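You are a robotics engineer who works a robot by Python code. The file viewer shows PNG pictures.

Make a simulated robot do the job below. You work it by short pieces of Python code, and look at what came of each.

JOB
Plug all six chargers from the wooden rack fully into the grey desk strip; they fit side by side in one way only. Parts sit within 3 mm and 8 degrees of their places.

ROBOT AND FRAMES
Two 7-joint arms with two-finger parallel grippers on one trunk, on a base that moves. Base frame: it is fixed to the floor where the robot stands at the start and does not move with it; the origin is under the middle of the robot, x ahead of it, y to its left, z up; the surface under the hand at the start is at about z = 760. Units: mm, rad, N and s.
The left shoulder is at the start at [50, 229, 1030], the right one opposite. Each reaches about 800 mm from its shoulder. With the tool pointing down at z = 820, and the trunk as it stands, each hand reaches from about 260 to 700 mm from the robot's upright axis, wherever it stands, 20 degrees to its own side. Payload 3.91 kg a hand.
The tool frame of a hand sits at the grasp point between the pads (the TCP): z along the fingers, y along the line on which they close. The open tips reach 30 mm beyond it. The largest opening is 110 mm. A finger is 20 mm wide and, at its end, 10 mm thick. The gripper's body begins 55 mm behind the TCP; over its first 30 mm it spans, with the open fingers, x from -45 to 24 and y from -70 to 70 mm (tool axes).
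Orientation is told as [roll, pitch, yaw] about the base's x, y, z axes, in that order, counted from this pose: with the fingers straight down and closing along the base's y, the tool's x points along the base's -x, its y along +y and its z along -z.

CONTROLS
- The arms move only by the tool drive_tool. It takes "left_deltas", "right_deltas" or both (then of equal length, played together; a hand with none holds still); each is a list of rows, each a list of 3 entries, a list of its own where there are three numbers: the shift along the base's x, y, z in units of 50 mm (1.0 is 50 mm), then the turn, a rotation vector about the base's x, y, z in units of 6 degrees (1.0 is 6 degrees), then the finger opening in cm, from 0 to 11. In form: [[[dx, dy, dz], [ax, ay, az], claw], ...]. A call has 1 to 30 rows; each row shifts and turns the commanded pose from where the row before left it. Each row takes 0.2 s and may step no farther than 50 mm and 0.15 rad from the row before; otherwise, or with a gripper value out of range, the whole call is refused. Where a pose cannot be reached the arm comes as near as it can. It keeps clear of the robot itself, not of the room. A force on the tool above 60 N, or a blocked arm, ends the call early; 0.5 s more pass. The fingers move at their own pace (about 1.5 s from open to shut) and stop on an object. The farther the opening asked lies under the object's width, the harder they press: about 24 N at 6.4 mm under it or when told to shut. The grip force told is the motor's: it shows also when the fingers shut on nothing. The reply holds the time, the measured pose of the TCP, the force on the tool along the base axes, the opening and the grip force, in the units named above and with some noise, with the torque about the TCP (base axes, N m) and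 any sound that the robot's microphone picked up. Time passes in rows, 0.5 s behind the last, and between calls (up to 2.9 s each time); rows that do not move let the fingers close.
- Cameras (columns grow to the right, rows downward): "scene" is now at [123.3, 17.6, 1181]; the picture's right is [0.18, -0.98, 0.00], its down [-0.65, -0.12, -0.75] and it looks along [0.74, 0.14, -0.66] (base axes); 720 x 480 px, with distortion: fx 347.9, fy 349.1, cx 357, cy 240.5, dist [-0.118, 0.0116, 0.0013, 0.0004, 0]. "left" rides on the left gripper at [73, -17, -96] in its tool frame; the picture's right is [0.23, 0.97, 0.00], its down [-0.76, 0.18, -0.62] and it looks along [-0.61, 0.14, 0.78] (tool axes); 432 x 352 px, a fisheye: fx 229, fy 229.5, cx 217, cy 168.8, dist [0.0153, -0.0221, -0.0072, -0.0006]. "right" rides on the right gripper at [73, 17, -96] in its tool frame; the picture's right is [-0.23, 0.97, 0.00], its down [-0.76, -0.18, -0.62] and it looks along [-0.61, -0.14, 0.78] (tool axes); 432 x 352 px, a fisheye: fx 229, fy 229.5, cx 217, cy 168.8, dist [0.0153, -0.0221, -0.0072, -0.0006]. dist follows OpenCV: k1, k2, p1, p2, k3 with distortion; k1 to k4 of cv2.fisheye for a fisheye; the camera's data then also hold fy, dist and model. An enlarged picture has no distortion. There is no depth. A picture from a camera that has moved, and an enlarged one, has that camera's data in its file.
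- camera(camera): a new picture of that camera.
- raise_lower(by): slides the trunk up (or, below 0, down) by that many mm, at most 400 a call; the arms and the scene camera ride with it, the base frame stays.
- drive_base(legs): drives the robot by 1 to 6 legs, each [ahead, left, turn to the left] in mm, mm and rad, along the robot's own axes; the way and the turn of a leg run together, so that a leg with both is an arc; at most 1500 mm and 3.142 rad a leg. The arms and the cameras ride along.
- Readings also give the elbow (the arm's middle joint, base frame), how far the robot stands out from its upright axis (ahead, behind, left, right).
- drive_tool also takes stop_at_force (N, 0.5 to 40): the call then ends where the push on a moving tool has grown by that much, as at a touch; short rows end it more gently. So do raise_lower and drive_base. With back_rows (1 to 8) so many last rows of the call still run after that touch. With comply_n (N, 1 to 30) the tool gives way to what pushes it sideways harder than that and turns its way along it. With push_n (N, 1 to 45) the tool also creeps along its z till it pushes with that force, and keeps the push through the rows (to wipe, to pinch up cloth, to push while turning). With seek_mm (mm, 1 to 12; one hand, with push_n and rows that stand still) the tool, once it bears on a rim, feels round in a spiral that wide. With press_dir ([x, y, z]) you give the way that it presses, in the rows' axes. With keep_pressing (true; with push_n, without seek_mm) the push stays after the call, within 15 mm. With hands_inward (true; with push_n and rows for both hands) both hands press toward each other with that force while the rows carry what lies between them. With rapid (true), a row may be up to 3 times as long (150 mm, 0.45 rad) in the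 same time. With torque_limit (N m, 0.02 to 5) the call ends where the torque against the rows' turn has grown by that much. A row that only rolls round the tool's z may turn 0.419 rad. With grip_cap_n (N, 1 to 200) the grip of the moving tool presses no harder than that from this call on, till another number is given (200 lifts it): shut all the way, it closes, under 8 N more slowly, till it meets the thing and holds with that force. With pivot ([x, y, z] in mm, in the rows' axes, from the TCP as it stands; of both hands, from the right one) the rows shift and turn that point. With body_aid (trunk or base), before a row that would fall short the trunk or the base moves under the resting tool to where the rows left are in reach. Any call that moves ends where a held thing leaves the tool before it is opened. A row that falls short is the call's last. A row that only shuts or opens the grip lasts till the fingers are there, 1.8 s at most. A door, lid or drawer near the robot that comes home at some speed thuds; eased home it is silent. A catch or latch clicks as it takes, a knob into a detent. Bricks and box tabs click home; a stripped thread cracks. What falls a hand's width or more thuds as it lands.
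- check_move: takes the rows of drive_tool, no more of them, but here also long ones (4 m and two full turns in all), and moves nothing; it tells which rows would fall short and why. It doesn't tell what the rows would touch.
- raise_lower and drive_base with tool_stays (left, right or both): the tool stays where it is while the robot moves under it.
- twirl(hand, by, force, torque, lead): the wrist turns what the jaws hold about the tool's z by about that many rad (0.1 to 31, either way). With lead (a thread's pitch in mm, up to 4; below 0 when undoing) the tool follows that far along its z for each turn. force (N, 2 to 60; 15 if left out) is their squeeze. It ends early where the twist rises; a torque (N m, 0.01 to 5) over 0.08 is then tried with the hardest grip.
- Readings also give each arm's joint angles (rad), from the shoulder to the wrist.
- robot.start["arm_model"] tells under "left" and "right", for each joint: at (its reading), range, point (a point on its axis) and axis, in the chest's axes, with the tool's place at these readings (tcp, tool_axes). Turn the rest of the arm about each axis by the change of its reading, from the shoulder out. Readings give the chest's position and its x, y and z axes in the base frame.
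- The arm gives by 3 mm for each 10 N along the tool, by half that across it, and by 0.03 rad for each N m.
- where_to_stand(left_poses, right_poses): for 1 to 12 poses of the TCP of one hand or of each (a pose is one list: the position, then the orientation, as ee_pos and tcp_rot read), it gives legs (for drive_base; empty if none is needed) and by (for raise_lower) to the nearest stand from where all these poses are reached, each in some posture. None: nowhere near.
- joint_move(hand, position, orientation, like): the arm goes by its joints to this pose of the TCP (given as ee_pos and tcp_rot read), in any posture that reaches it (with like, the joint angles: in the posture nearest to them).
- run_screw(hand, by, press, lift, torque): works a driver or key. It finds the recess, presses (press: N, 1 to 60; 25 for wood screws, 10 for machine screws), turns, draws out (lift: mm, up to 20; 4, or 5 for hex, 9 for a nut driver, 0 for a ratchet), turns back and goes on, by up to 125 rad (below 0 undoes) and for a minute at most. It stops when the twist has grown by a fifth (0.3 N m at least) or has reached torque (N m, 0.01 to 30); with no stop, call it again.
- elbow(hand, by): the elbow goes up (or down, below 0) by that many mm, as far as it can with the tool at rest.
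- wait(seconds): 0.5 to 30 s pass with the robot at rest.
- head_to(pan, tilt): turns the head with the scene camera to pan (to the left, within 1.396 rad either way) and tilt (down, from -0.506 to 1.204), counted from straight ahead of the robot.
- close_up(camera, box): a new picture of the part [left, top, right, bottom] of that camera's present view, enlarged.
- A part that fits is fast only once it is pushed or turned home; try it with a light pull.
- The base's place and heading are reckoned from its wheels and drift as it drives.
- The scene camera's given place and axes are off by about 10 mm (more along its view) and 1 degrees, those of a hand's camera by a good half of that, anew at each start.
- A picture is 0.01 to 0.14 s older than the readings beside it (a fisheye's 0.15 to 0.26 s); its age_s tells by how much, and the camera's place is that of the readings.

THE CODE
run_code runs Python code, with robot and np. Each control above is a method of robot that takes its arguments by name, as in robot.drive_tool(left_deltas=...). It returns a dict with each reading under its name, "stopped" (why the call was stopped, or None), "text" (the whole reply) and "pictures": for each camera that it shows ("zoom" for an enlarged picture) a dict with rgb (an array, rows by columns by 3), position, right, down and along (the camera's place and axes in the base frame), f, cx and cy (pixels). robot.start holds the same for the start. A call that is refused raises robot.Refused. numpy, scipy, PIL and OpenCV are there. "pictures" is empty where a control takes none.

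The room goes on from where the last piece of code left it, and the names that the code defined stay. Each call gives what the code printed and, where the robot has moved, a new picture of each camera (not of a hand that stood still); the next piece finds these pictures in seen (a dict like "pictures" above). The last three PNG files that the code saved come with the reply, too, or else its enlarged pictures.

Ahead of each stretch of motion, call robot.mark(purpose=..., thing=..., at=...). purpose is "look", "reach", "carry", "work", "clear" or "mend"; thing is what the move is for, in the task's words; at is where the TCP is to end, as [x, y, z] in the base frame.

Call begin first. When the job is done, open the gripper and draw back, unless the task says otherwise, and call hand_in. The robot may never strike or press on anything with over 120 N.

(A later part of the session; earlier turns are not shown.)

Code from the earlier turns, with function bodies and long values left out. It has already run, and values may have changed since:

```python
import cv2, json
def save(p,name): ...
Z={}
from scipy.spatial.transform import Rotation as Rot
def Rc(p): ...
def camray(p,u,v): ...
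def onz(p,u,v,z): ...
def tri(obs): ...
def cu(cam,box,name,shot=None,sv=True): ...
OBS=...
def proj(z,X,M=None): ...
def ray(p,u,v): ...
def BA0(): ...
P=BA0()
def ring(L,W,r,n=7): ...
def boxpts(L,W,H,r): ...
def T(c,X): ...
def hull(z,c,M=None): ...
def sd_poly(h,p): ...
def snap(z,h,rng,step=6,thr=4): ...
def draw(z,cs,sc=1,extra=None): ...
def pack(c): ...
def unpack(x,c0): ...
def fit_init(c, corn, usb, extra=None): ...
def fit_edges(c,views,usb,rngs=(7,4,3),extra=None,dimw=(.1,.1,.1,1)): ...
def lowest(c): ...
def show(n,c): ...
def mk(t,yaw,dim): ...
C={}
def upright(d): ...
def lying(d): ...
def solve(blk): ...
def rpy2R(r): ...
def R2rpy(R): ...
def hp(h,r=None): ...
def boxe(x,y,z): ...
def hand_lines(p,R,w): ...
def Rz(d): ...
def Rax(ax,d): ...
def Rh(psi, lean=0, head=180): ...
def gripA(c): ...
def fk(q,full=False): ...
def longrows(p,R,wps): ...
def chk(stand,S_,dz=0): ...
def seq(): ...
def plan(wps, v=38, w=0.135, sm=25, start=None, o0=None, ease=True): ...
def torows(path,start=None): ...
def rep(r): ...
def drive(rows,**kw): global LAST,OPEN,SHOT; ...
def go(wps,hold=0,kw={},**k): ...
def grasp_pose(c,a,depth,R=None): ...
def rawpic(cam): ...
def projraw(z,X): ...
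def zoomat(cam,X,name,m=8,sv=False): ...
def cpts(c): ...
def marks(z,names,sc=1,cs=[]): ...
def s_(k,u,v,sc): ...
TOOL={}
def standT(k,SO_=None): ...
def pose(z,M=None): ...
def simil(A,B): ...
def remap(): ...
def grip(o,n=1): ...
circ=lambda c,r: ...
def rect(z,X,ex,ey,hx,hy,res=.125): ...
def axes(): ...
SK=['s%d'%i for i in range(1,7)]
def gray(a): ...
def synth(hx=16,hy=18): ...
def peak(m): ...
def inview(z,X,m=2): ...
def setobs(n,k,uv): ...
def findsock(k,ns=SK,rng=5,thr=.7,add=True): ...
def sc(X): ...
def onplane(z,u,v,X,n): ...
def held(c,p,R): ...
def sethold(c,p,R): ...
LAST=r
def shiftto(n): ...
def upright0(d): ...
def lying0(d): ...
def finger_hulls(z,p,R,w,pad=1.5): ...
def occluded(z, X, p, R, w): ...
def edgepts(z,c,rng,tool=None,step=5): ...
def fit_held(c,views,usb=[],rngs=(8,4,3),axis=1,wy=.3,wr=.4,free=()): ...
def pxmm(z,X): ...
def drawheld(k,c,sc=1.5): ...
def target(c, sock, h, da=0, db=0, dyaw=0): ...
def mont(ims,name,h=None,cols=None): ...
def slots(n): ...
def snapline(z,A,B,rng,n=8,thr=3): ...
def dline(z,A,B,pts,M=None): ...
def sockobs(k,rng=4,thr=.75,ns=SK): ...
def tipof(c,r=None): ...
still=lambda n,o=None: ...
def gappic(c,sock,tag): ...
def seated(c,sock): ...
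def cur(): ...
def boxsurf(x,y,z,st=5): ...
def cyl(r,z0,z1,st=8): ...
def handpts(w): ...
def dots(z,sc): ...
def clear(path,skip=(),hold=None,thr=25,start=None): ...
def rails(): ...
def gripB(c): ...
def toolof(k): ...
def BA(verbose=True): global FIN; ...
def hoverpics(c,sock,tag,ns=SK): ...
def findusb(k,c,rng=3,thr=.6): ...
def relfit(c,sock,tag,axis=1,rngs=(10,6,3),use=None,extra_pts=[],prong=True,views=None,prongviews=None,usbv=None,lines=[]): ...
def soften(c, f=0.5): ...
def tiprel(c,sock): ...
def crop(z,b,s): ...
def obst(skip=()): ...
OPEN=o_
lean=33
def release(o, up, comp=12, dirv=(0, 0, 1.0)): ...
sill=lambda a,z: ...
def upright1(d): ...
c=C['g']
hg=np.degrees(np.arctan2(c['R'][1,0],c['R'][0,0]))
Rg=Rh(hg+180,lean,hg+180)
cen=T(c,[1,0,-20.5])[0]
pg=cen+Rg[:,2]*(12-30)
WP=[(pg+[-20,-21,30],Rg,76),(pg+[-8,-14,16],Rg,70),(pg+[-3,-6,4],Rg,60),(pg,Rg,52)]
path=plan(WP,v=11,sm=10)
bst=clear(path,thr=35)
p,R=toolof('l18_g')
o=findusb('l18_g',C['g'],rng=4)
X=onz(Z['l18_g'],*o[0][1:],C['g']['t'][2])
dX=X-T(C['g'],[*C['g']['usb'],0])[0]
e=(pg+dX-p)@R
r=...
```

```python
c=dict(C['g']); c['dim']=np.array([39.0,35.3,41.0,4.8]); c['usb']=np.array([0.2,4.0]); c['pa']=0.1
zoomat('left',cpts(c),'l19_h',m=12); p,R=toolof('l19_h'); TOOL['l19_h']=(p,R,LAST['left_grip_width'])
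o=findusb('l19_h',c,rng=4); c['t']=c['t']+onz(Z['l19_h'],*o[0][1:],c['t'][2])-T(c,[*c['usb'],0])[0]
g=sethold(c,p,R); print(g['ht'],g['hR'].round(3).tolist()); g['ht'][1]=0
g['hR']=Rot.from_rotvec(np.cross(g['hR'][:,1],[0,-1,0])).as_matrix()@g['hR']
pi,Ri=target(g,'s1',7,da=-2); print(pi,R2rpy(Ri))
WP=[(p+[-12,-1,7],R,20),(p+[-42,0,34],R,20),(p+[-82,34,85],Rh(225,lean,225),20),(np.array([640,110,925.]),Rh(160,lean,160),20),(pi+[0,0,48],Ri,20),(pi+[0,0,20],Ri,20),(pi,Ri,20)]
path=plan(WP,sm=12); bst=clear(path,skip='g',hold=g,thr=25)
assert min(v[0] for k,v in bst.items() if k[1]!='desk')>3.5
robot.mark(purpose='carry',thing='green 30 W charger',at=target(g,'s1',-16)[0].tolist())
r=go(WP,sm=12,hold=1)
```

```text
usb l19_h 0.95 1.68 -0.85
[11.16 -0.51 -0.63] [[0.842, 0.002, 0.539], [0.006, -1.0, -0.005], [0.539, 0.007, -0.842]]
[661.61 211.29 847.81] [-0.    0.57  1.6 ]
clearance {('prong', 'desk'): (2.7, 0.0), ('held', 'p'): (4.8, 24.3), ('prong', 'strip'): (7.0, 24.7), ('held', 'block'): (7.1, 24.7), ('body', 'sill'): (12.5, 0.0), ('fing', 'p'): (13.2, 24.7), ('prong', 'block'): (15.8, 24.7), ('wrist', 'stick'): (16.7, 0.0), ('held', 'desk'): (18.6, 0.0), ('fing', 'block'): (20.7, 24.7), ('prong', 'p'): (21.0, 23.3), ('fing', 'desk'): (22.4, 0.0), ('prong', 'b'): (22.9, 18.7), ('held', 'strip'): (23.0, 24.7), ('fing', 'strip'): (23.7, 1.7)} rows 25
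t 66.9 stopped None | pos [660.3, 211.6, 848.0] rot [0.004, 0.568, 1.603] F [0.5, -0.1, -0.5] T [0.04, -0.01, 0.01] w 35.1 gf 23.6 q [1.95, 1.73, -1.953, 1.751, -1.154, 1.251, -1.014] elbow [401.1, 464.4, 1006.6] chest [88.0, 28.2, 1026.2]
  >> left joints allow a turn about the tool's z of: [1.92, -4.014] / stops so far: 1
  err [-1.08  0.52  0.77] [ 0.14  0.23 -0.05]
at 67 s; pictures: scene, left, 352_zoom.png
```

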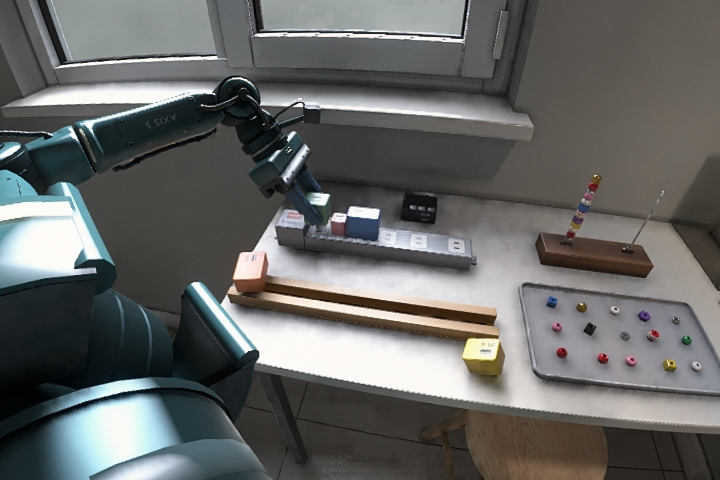

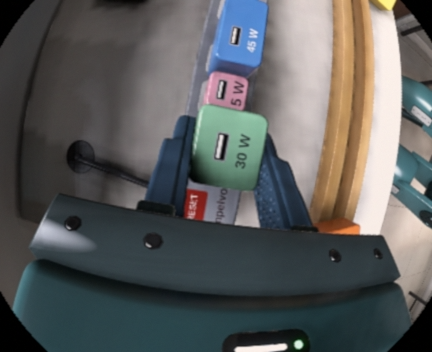

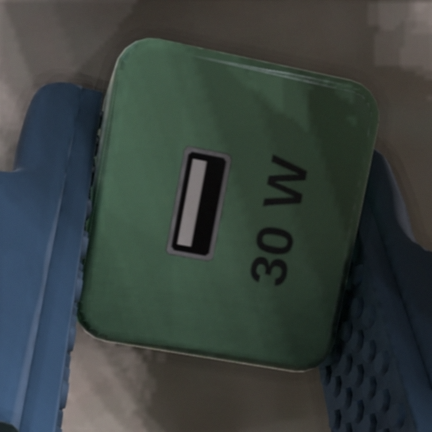

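```python
h=hoverpics(g,'s1','20'); print(tiprel(g,'s1'))
zoomat('scene',[P['s4'],P['s6']],'s20_s',m=14)
mont([draw(Z['s20_z'],[h],1.4,slots('s1')),marks(Z['s20_h'],SK,1.4,[h])],'h0.png')
mont([marks(Z[k],SK+['reset'],1.5,[h,C['p'],C['b']]) for k in ('l20_h','l20_s')],'h1.png')
```

```text
right 440 is not a number from 0 to 432
[-2.69 -1.27  7.75]
at 67 s; pictures: h0.png, h1.png
```

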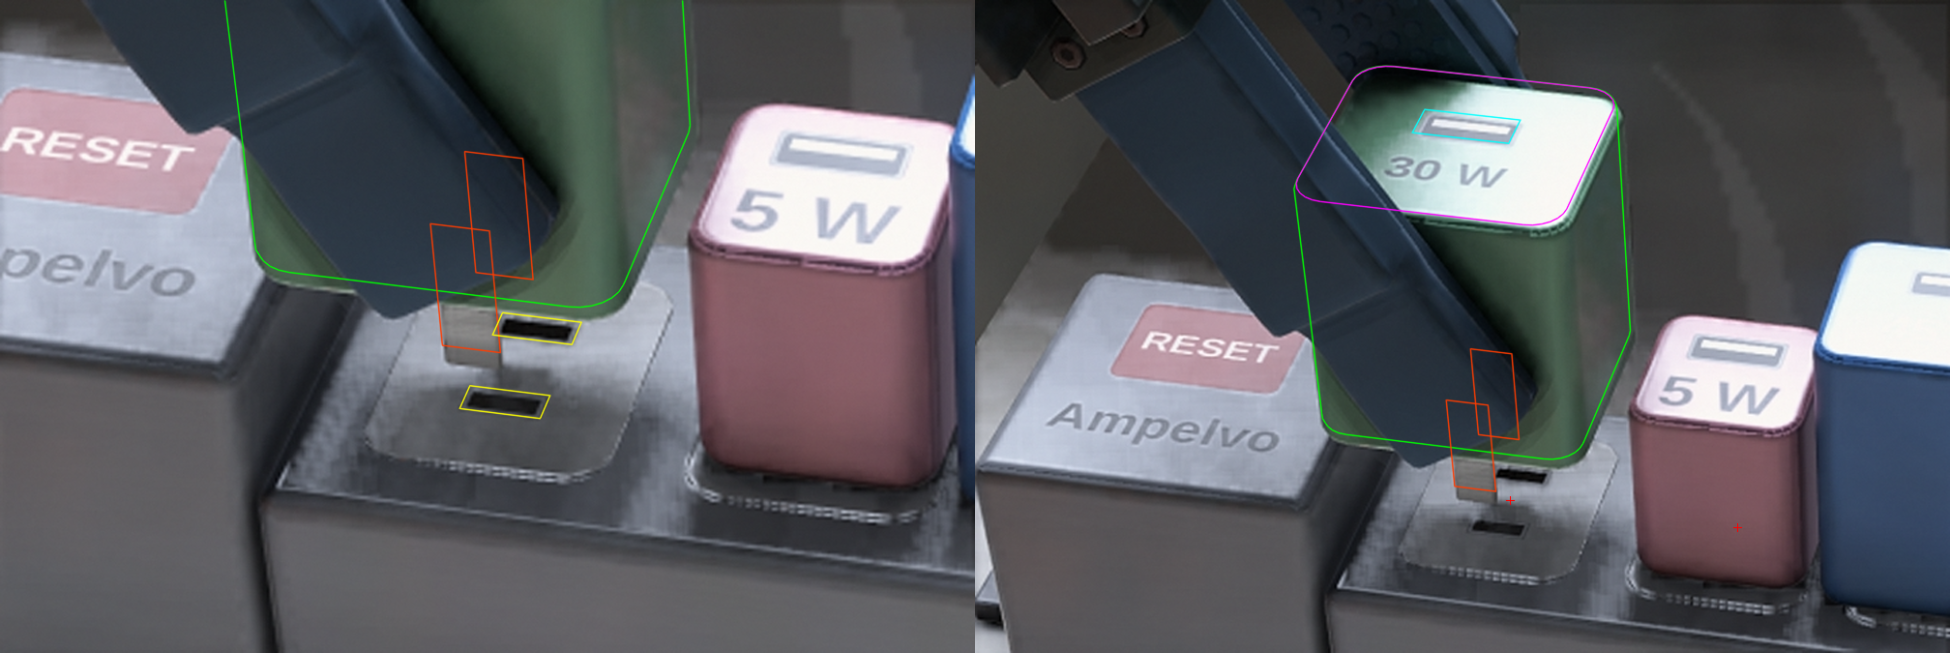

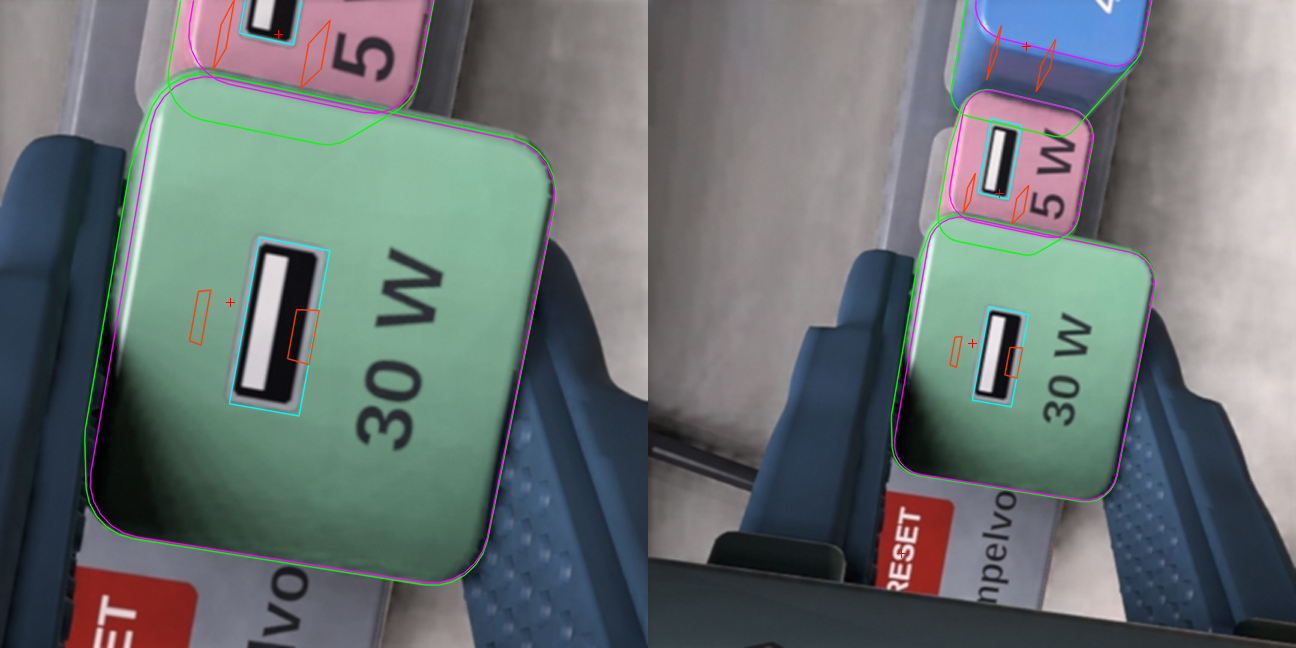

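```python
zoomat('left',np.r_[cpts(C['b']),cpts(C['p'])],'l20_b',m=6)
xp=[]
for k,n in (('l20_s','p'),('l20_b','p'),('l20_b','b')):
    for o in findusb(k,C[n]): xp.append((k,T(C[n],[*C[n]['usb'],0])[0],np.array(o[1:])))
g2=relfit(g,'s1','20',use=['s1','s4','s5','s6'],extra_pts=xp[1:2],rngs=(12,6,3))
```

```text
usb l20_s 0.95 -0.65 0.06
usb l20_b 0.97 -0.68 0.03
usb l20_b 0.9 -1.22 -0.15
usb l20_h 0.96 -0.01 0.5
socks ['s20_s', 's20_s', 's20_s', 'l20_b'] hand err [-0.02 -0.7  -0.88] [-0.25  0.16 -0.  ] in hand [11.27 -0.19 -0.11] [-0.15 -0.44 -0.06] pa -0.17 usb [-0.07  4.23] dim [39.38 35.38 41.04  4.8 ]
TIP along,across,up [-2.13 -1.42  6.49] sd [0.21 0.37 0.35] rot [-0.55  0.35 -0.09]
at 67 s; pictures: h0.png, h1.png
```

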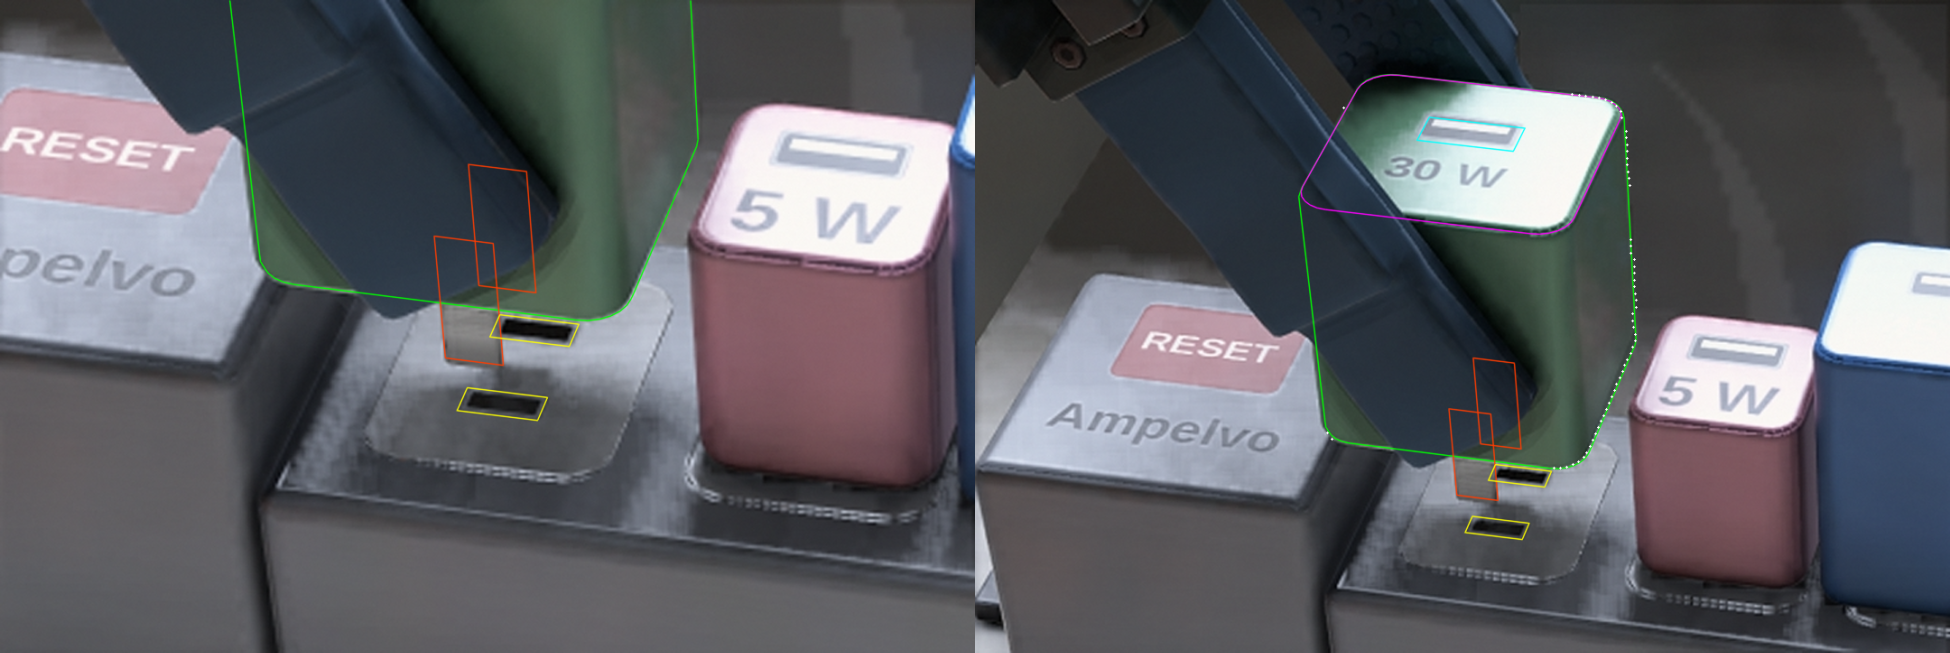

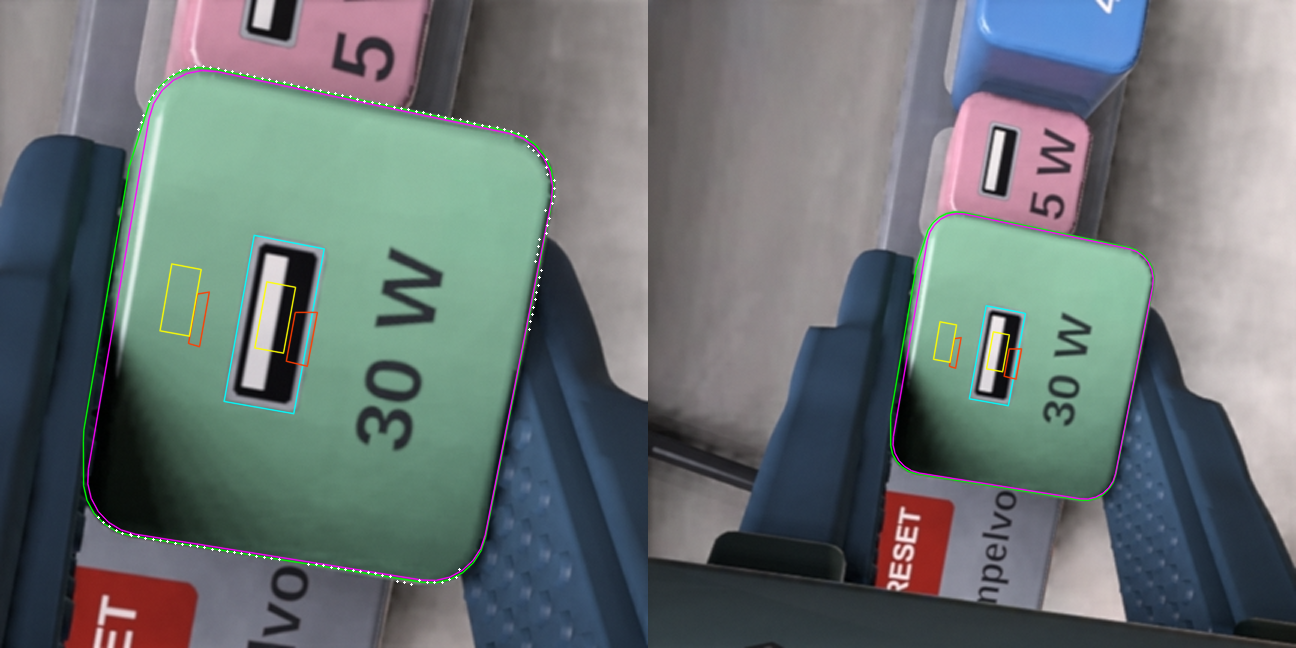

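```python
g3=soften(g2)
robot.mark(purpose='work',thing='green 30 W charger',at=target(g3,'s1',-16)[0].tolist())
path=[(*target(g3,'s1',h_,da=.1),20) for h_ in (4,2,0.5,-1.5,-4,-6)]
r=drive(torows(path),stop_at_force=9); tp=tiprel(g3,'s1'); print(tp)
if tp[2]<-2.2:
    r=drive(still(11),push_n=32,comply_n=4,press_dir=[0,0,-1]); print(tiprel(g3,'s1'))
gappic(g3,'s1','21')
```

```text
t 68.4 stopped None | pos [660.4, 209.1, 836.8] rot [0.001, 0.578, 1.602] F [0.9, 0.4, 3.1] T [0.01, 0.01, 0.0] w 35.1 gf 24.2 q [1.93, 1.724, -1.976, 1.745, -1.143, 1.208, -1.037] elbow [398.8, 466.3, 1007.2] chest [87.7, 28.2, 1026.3]
  >> left joints allow a turn about the tool's z of: [1.92, -4.014] / stops so far: 1
[ 0.02 -0.86 -5.6 ]
t 70.8 stopped None | pos [660.6, 208.2, 825.0] rot [-0.01, 0.583, 1.597] F [-2.9, 2.8, 30.7] T [-0.1, 0.18, 0.0] w 35.1 gf 23.7 q [1.899, 1.719, -1.995, 1.733, -1.127, 1.159, -1.073] elbow [399.6, 468.0, 1012.7] chest [85.7, 27.4, 1026.8]
  >> left joints allow a turn about the tool's z of: [1.92, -4.014] / heard: snap / stops so far: 1
[  0.75  -0.81 -17.56]
at 71 s; pictures: scene, left, h0.png, h1.png
```

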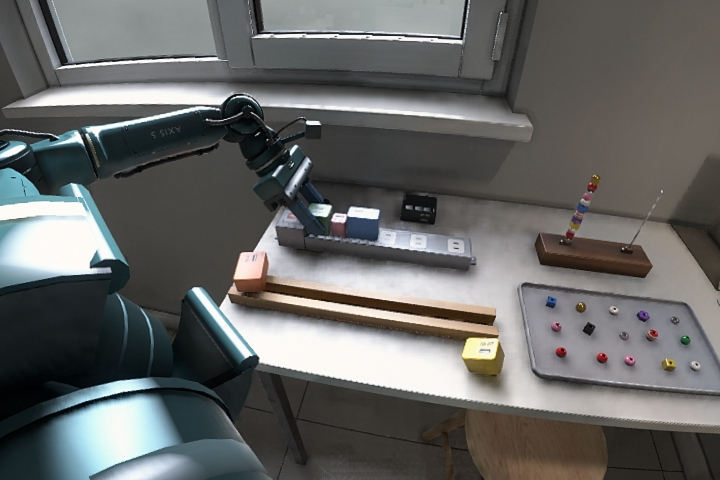

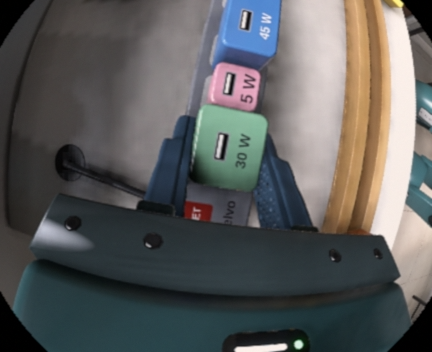

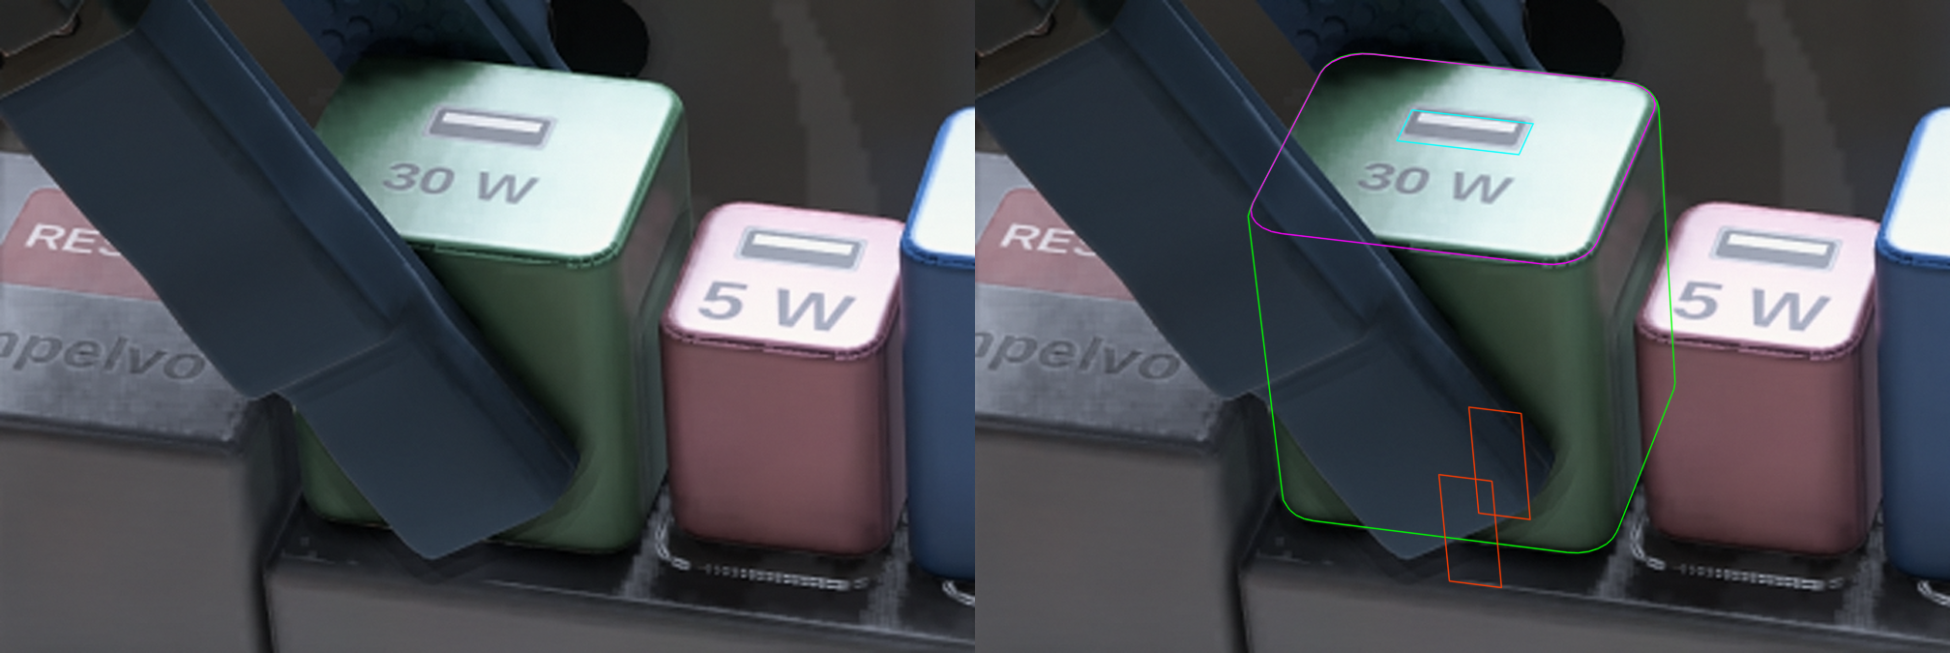

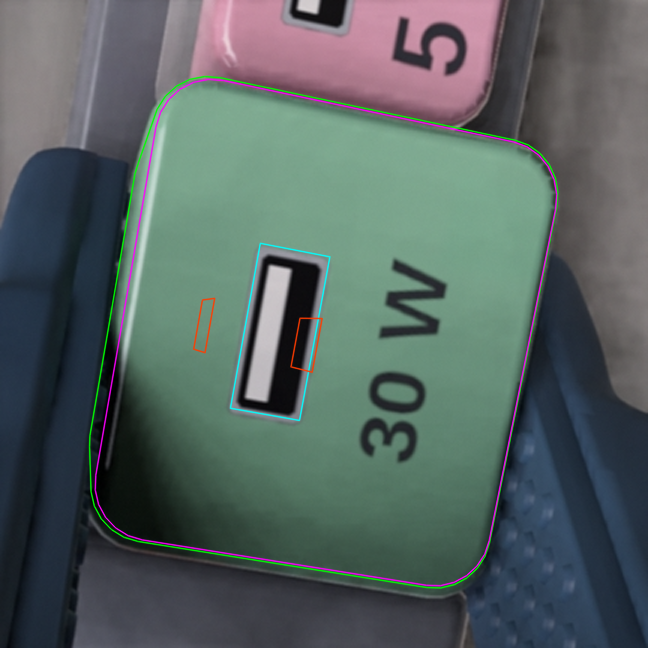

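```python
C['g']=seated(g3,'s1')
def lying1(d): return np.r_[(d['R'][:,1]-[0,0,-1])[:2]*3000,(d['t'][2]-d['dim'][1]/2-761)*10]
C['k']=fit_edges(C['k'],['s_k','s2_k','l3_k','r3_g','l17_k','s17_k'],OBS['k_usb'],rngs=(4,3),extra=lying1); show('k',C['k']); c=C['k']
hk=np.degrees(np.arctan2(c['R'][1,0],c['R'][0,0]))+90; print(hk)
Rg=Rh(hk,45,hk)
for cc in (-28,-32,-36):
    tip=T(c,[-4,0,cc])[0]; tip=T(c,[0,0,cc])[0]; tip[2]=771.2; pg=tip-30*Rg[:,2]; pre=pg-55*Rg[:,2]; print(cc,pg)
    o_=OPEN; OPEN=84; clear(plan([(pg,Rg,82)],start=(pre,Rg),v=15),start=(pre,Rg),thr=30); OPEN=o_
```

```text
k t [755.54  36.42 775.94] dim [66.26 29.33 52.48  5.02] usb [-12.37   5.39] a [-0.024, 1.0, -0.0] c [-1.0, -0.024, -0.0] mad 0.42 low (np.float64(761.2697606542883), array([782.29, 769.59, 782.29, 769.59]))
181.37425762272795
-28 [762.32  36.58 792.41]
clearance {('fing', 'desk'): (3.1, 5.7), ('body', 'b'): (4.7, 3.3), ('fing', 'k'): (7.9, 5.7), ('body', 'strip'): (9.4, 5.7), ('fing', 'b'): (13.9, 1.7)} rows 6
-32 [766.32  36.68 792.41]
clearance {('fing', 'desk'): (3.1, 5.7), ('body', 'b'): (7.5, 4.3), ('fing', 'k'): (7.9, 5.7), ('body', 'strip'): (11.0, 5.7), ('fing', 'b'): (16.5, 1.0)} rows 6
-36 [770.32  36.78 792.41]
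clearance {('fing', 'desk'): (3.1, 5.7), ('fing', 'k'): (7.9, 5.7), ('body', 'b'): (10.4, 5.7), ('body', 'strip'): (13.6, 5.3), ('fing', 'b'): (19.1, 0.7)} rows 6
at 71 s; pictures: none, as the robot has not moved
```

```python
Rg=Rh(hk,42,hk); tip=T(c,[0,0,-32])[0]; tip[2]=771.0; pg=tip-30*Rg[:,2]; pre=pg-60*Rg[:,2]+[0,0,6]; print(pg,pre)
o_=OPEN; OPEN=84; clear(plan([(pg,Rg,82)],start=(pre,Rg),v=15),start=(pre,Rg),thr=30); OPEN=o_
p,R=cur()
robot.mark(purpose='clear',thing='green 30 W charger',at=(p+[0,14,58]).tolist())
r=release(52,60,dirv=(0,.24,.97))
robot.mark(purpose='reach',thing='black 65 W charger',at=pg.tolist())
WP=[(np.array([672,130,905.]),Rh(135,32,135),70),(pre+[-16,6,30],Rh(hk-4,41,hk-4),84),(pre,Rg,84)]
bst=clear(plan(WP,sm=16),thr=35)
assert min(v[0] for v in bst.values())>8
r=go(WP,sm=16,hold=1)
```

```text
[767.46  36.71 793.29] [727.32  35.74 843.88]
clearance {('fing', 'desk'): (3.3, 6.7), ('fing', 'k'): (7.9, 6.7), ('body', 'b'): (13.6, 6.7), ('body', 'strip'): (15.7, 6.7), ('fing', 'b'): (23.8, 4.0)} rows 7
t 72.6 stopped None | pos [660.6, 223.9, 880.0] rot [0.003, 0.571, 1.603] F [0.1, 0.4, -0.1] T [0.03, 0.03, -0.03] w 52.6 gf 0.1 q [1.932, 1.747, -1.833, 1.733, -1.14, 1.356, -1.004] elbow [392.7, 472.6, 1012.0] chest [89.2, 28.1, 1026.0]
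  >> left joints allow a turn about the tool's z of: [1.92, -4.014] / stops so far: 1
rose [ 0.17 14.69 56.04]
clearance {('fing', 'g'): (20.6, 0.0), ('fing', 'b'): (28.9, 3.7), ('fing', 'k'): (30.2, 14.7), ('body', 'b'): (34.9, 14.7)} rows 15
t 76.3 stopped None | pos [726.2, 35.1, 842.6] rot [0.012, 0.74, -3.109] F [-0.6, 0.0, 0.2] T [-0.03, 0.03, 0.03] w 83.8 gf 0.0 q [1.737, 1.051, -1.911, 1.92, -2.32, 1.326, 1.632] elbow [535.7, 320.0, 1047.1] chest [87.8, 28.4, 1025.2]
  >> left joints allow a turn about the tool's z of: [4.887, -1.396] / stops so far: 1
  err [ 0.06 -0.75 -0.09] [-0.32 -0.3   0.08]
at 76 s; pictures: scene, left
```

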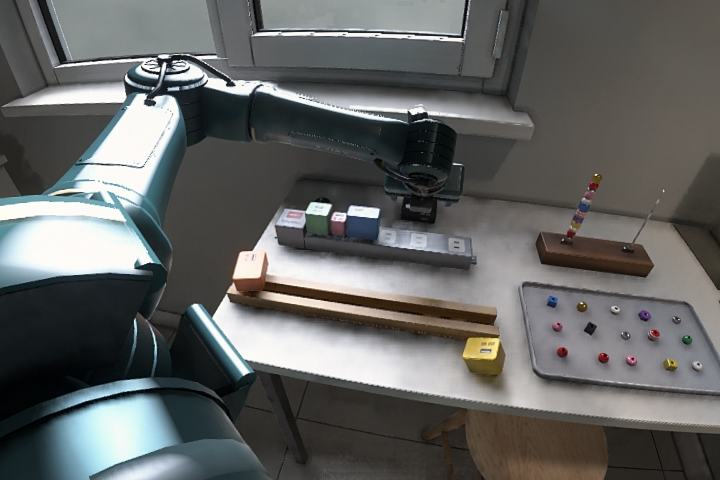

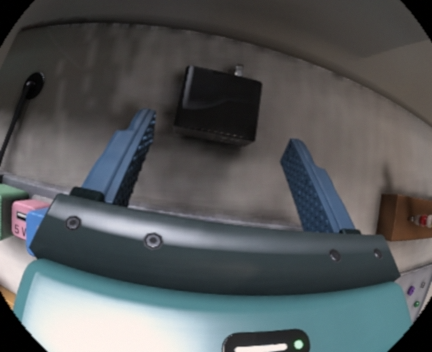

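```python
p,R=cur()
zoomat('left',cpts(C['k']),'l22_k',m=16); cu('scene',[320,110,470,260],'s22_w',sv=False); zoomat('scene',np.r_[cpts(C['g']),cpts(C['b'])],'s22_g',m=10)
z=Z['s22_w']; im=draw(z,[],1.8)
for k,X in handpts(84).items():
    if k in('body',):
        for q in proj(z,p+X[::2]@R.T): cv2.circle(im,tuple(int(a*1.8) for a in q),1,(255,255,0),-1)
mont([draw(Z['l22_k'],[C['k']],2,hand_lines(p,R,84))],'h0.png'); mont([im],'h1.png'); mont([draw(Z['s22_g'],[C['g'],C['p'],C['b']],1.3)],'h2.png')
```

```text
at 76 s; pictures: h0.png, h1.png, h2.png
```

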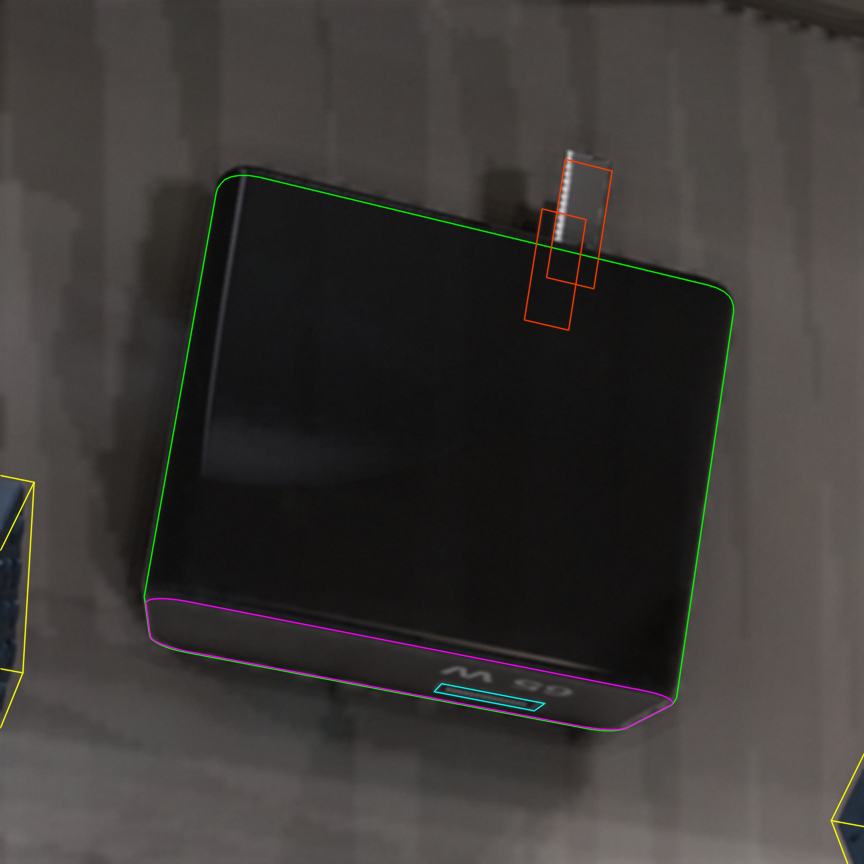

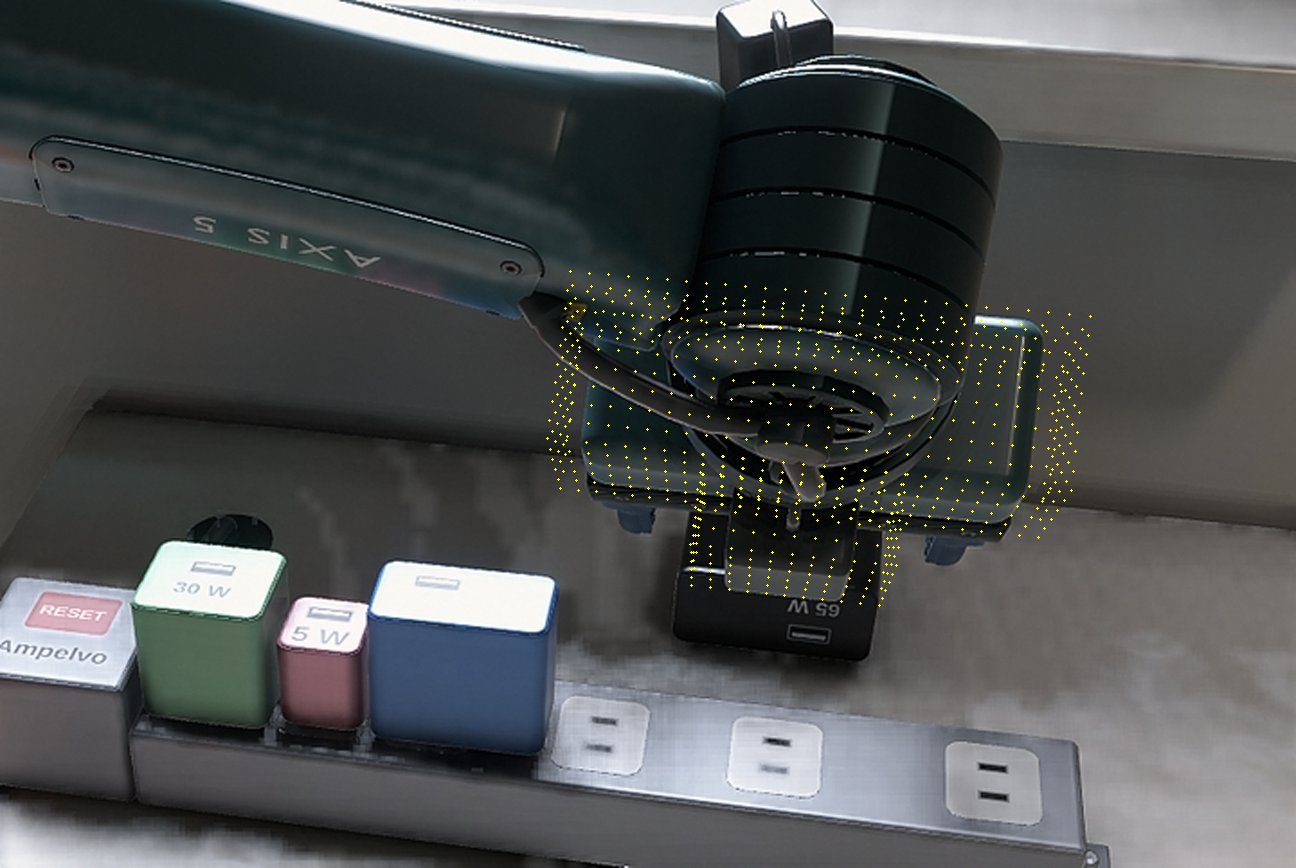

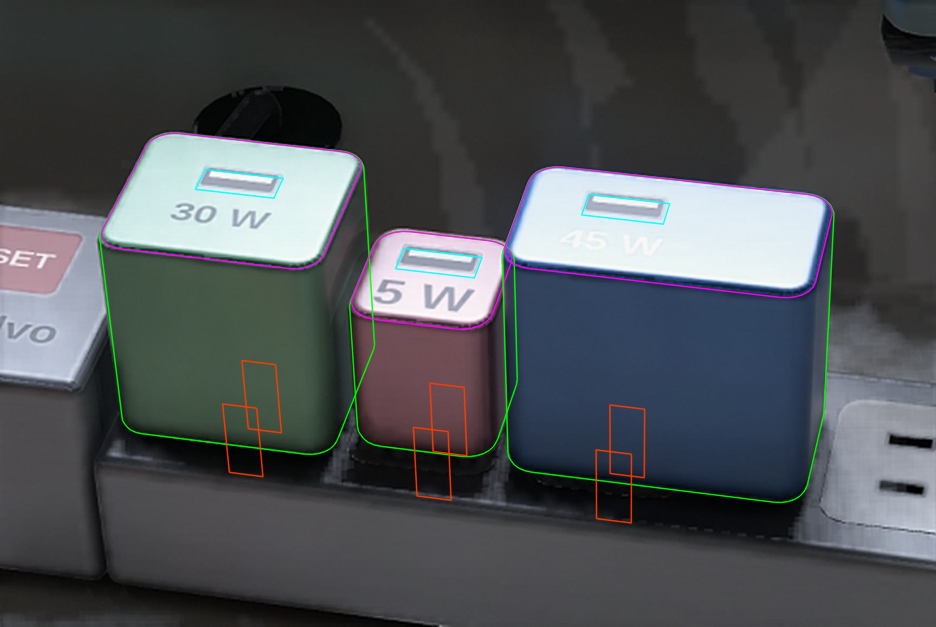

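```python
robot.mark(purpose='reach',thing='black 65 W charger',at=pg.tolist())
r=go([(pg-20*Rg[:,2],Rg,84),(pg,Rg,82)],v=13,sm=10,kw=dict(stop_at_force=4))
p,R=cur(); e=(pg-p)@R; print('off',e)
if r['stopped'] is None and abs(e[1])<3 and np.abs(e).max()<3.5: r=grip(50,2)
```

```text
t 79.3 stopped None | pos [766.8, 36.2, 792.0] rot [-0.001, 0.727, -3.118] F [0.1, 0.7, 0.4] T [0.01, -0.02, 0.01] w 82.2 gf 0.0 q [1.621, 0.991, -1.927, 1.719, -2.365, 1.175, 1.604] elbow [545.6, 300.9, 1027.1] chest [87.8, 28.4, 1025.2]
  >> left joints allow a turn about the tool's z of: [4.887, -1.571] / stops so far: 1
  err [-0.2   0.53 -1.21] [-0.01  0.33  0.02]
off [ 0.94  0.54 -0.77]
t 80.0 stopped None | pos [766.8, 36.2, 791.9] rot [-0.001, 0.727, -3.118] F [-0.5, -0.5, 0.1] T [-0.02, -0.02, 0.0] w 66.7 gf 24.5 q [1.621, 0.991, -1.927, 1.719, -2.363, 1.175, 1.604] elbow [545.6, 300.9, 1027.1] chest [87.8, 28.4, 1025.2]
  >> left joints allow a turn about the tool's z of: [4.887, -1.571] / stops so far: 1
at 80 s; pictures: scene, left
```

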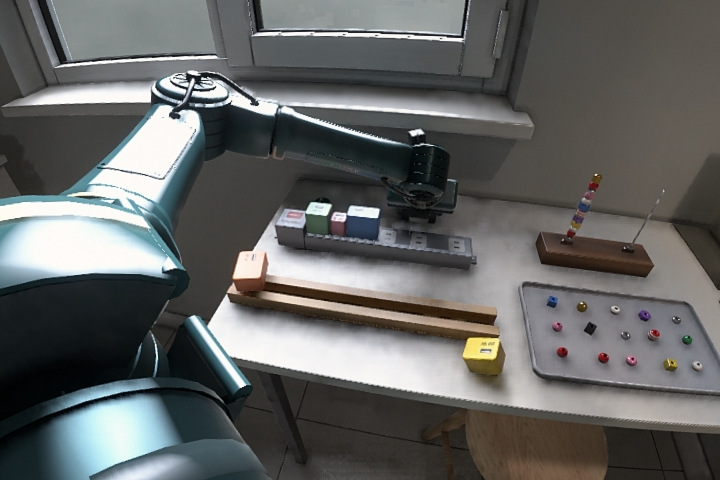

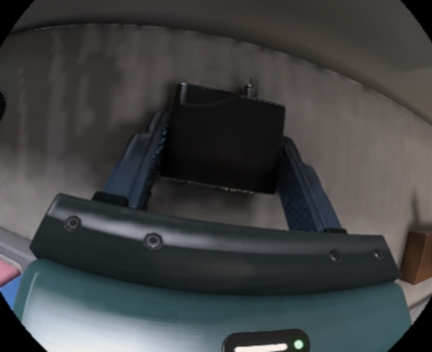

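```python
c=dict(C['k']); c['dim']=c['dim'].copy(); c['dim'][0]=66.7; c['pa']=c['usb'][0]
zoomat('left',cpts(c),'l23_h',m=8); p,R=toolof('l23_h'); TOOL['l23_h']=(p,R,LAST['left_grip_width'])
k=sethold(c,p,R); k['ht'][1]=0; k['hR']=Rot.from_rotvec(np.cross(k['hR'][:,0],[0,-1,0])).as_matrix()@k['hR']; print(k['ht'],k['hR'].round(3).tolist())
mont([drawheld('l23_h',k,2)],'h2.png')
pi,Ri=target(k,'s5',7); print(pi,R2rpy(Ri))
WP=[(p+[-14,-2,24],R,50),(p+[-58,-12,72],Rh(166,43,181),50),(np.array([664,14,888.]),Rh(110,45,181),50),(np.array([648,14,886.]),Rh(55,47,182),50),(pi+[0,0,22],Rh(10,48.3,182),50),(pi,Ri,50)]
path=plan(WP,sm=14,w=.146); bst=clear(path,skip='k',hold=k,thr=30)
assert min(v[0] for kk,v in bst.items() if kk[1]!='desk')>5
robot.mark(purpose='carry',thing='black 65 W charger',at=target(k,'s5',-16)[0].tolist())
r=go(WP,sm=14,w=.146)
```

```text
[-19.49   0.     4.27] [[0.0, -0.665, -0.747], [-1.0, 0.0, -0.0], [0.0, 0.747, -0.665]]
[651.77  16.43 854.11] [-0.   -0.84  0.03]
clearance {('held', 'desk'): (3.8, 0.0), ('fing', 'desk'): (5.5, 0.0), ('prong', 'strip'): (7.0, 24.7), ('prong', 'desk'): (11.4, 0.0), ('body', 'b'): (14.1, 0.0), ('body', 'strip'): (17.3, 0.0), ('held', 'strip'): (23.0, 24.7), ('fing', 'b'): (29.3, 1.0)} rows 25
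t 85.4 stopped None | pos [653.4, 15.0, 853.8] rot [0.004, -0.838, 0.03] F [-0.1, 0.5, -1.1] T [0.01, 0.02, -0.02] w 66.7 gf 24.0 q [1.967, 0.913, -2.196, 2.175, -2.358, 1.466, -1.148] elbow [542.5, 287.7, 1093.4] chest [88.0, 28.4, 1025.6]
  >> left joints allow a turn about the tool's z of: [1.92, -4.712] / stops so far: 1
  err [ 1.98 -0.04 -0.63] [ 0.18  0.36 -0.01]
at 85 s; pictures: scene, left, h2.png
```

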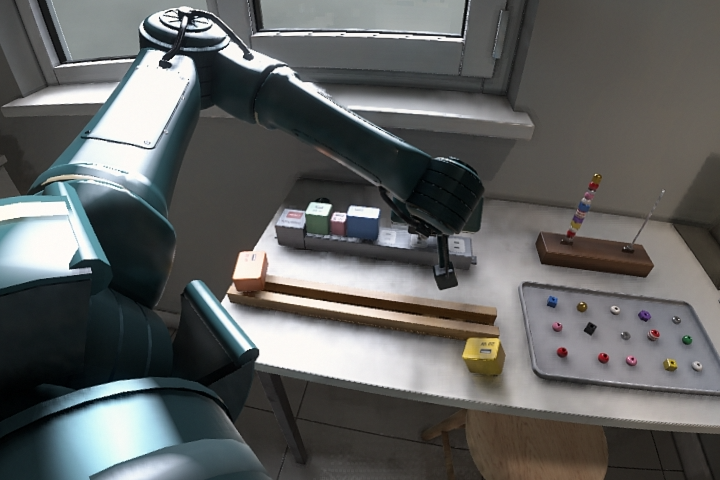

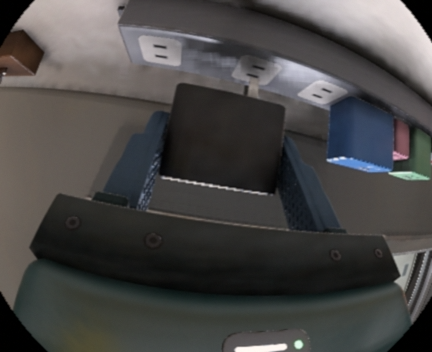

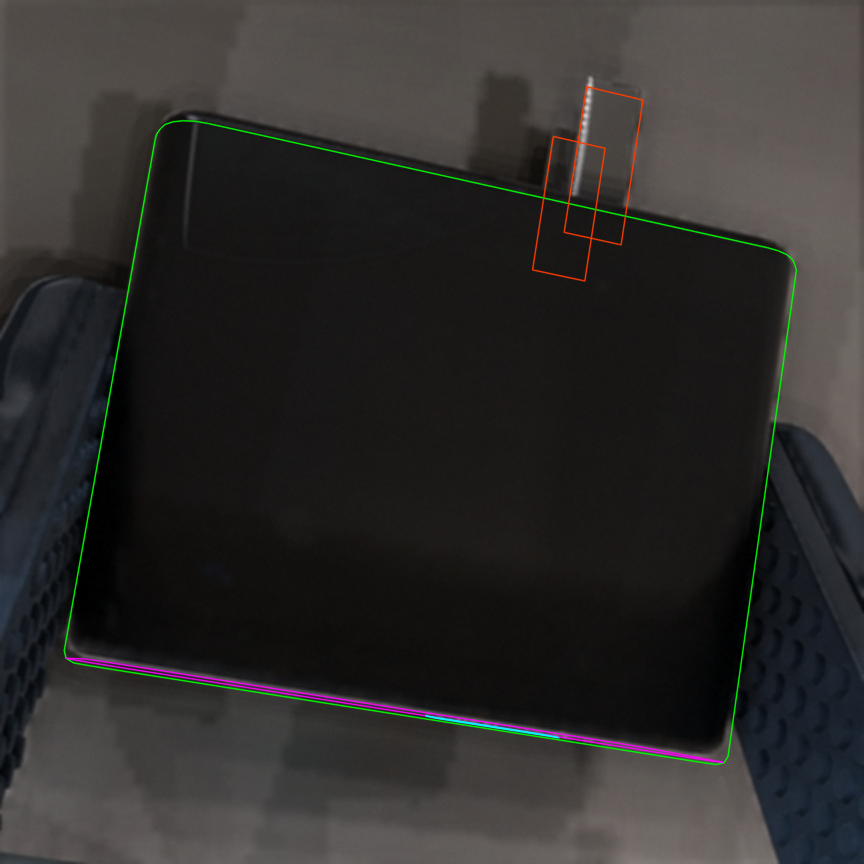

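```python
h=hoverpics(k,'s5','24'); print(tiprel(k,'s5'))
zoomat('left',[P['s5']+[0,20,25],P['s5']+[0,-20,0],P['s5']+[-20,0,0]],'l24_z',m=6); TOOL['l24_z']=TOOL['l24_h']
mont([draw(Z['s24_z'],[h],1.4,slots('s5')),marks(Z['s24_h'],SK,1.4,[h])],'h0.png')
mont([draw(Z[kk],[h],1.5,slots('s5')+slots('s6')+slots('s4')) for kk in ('l24_h','l24_z','r24_h')],'h1.png')
```

```text
[-0.07  1.63  6.31]
at 85 s; pictures: h0.png, h1.png
```

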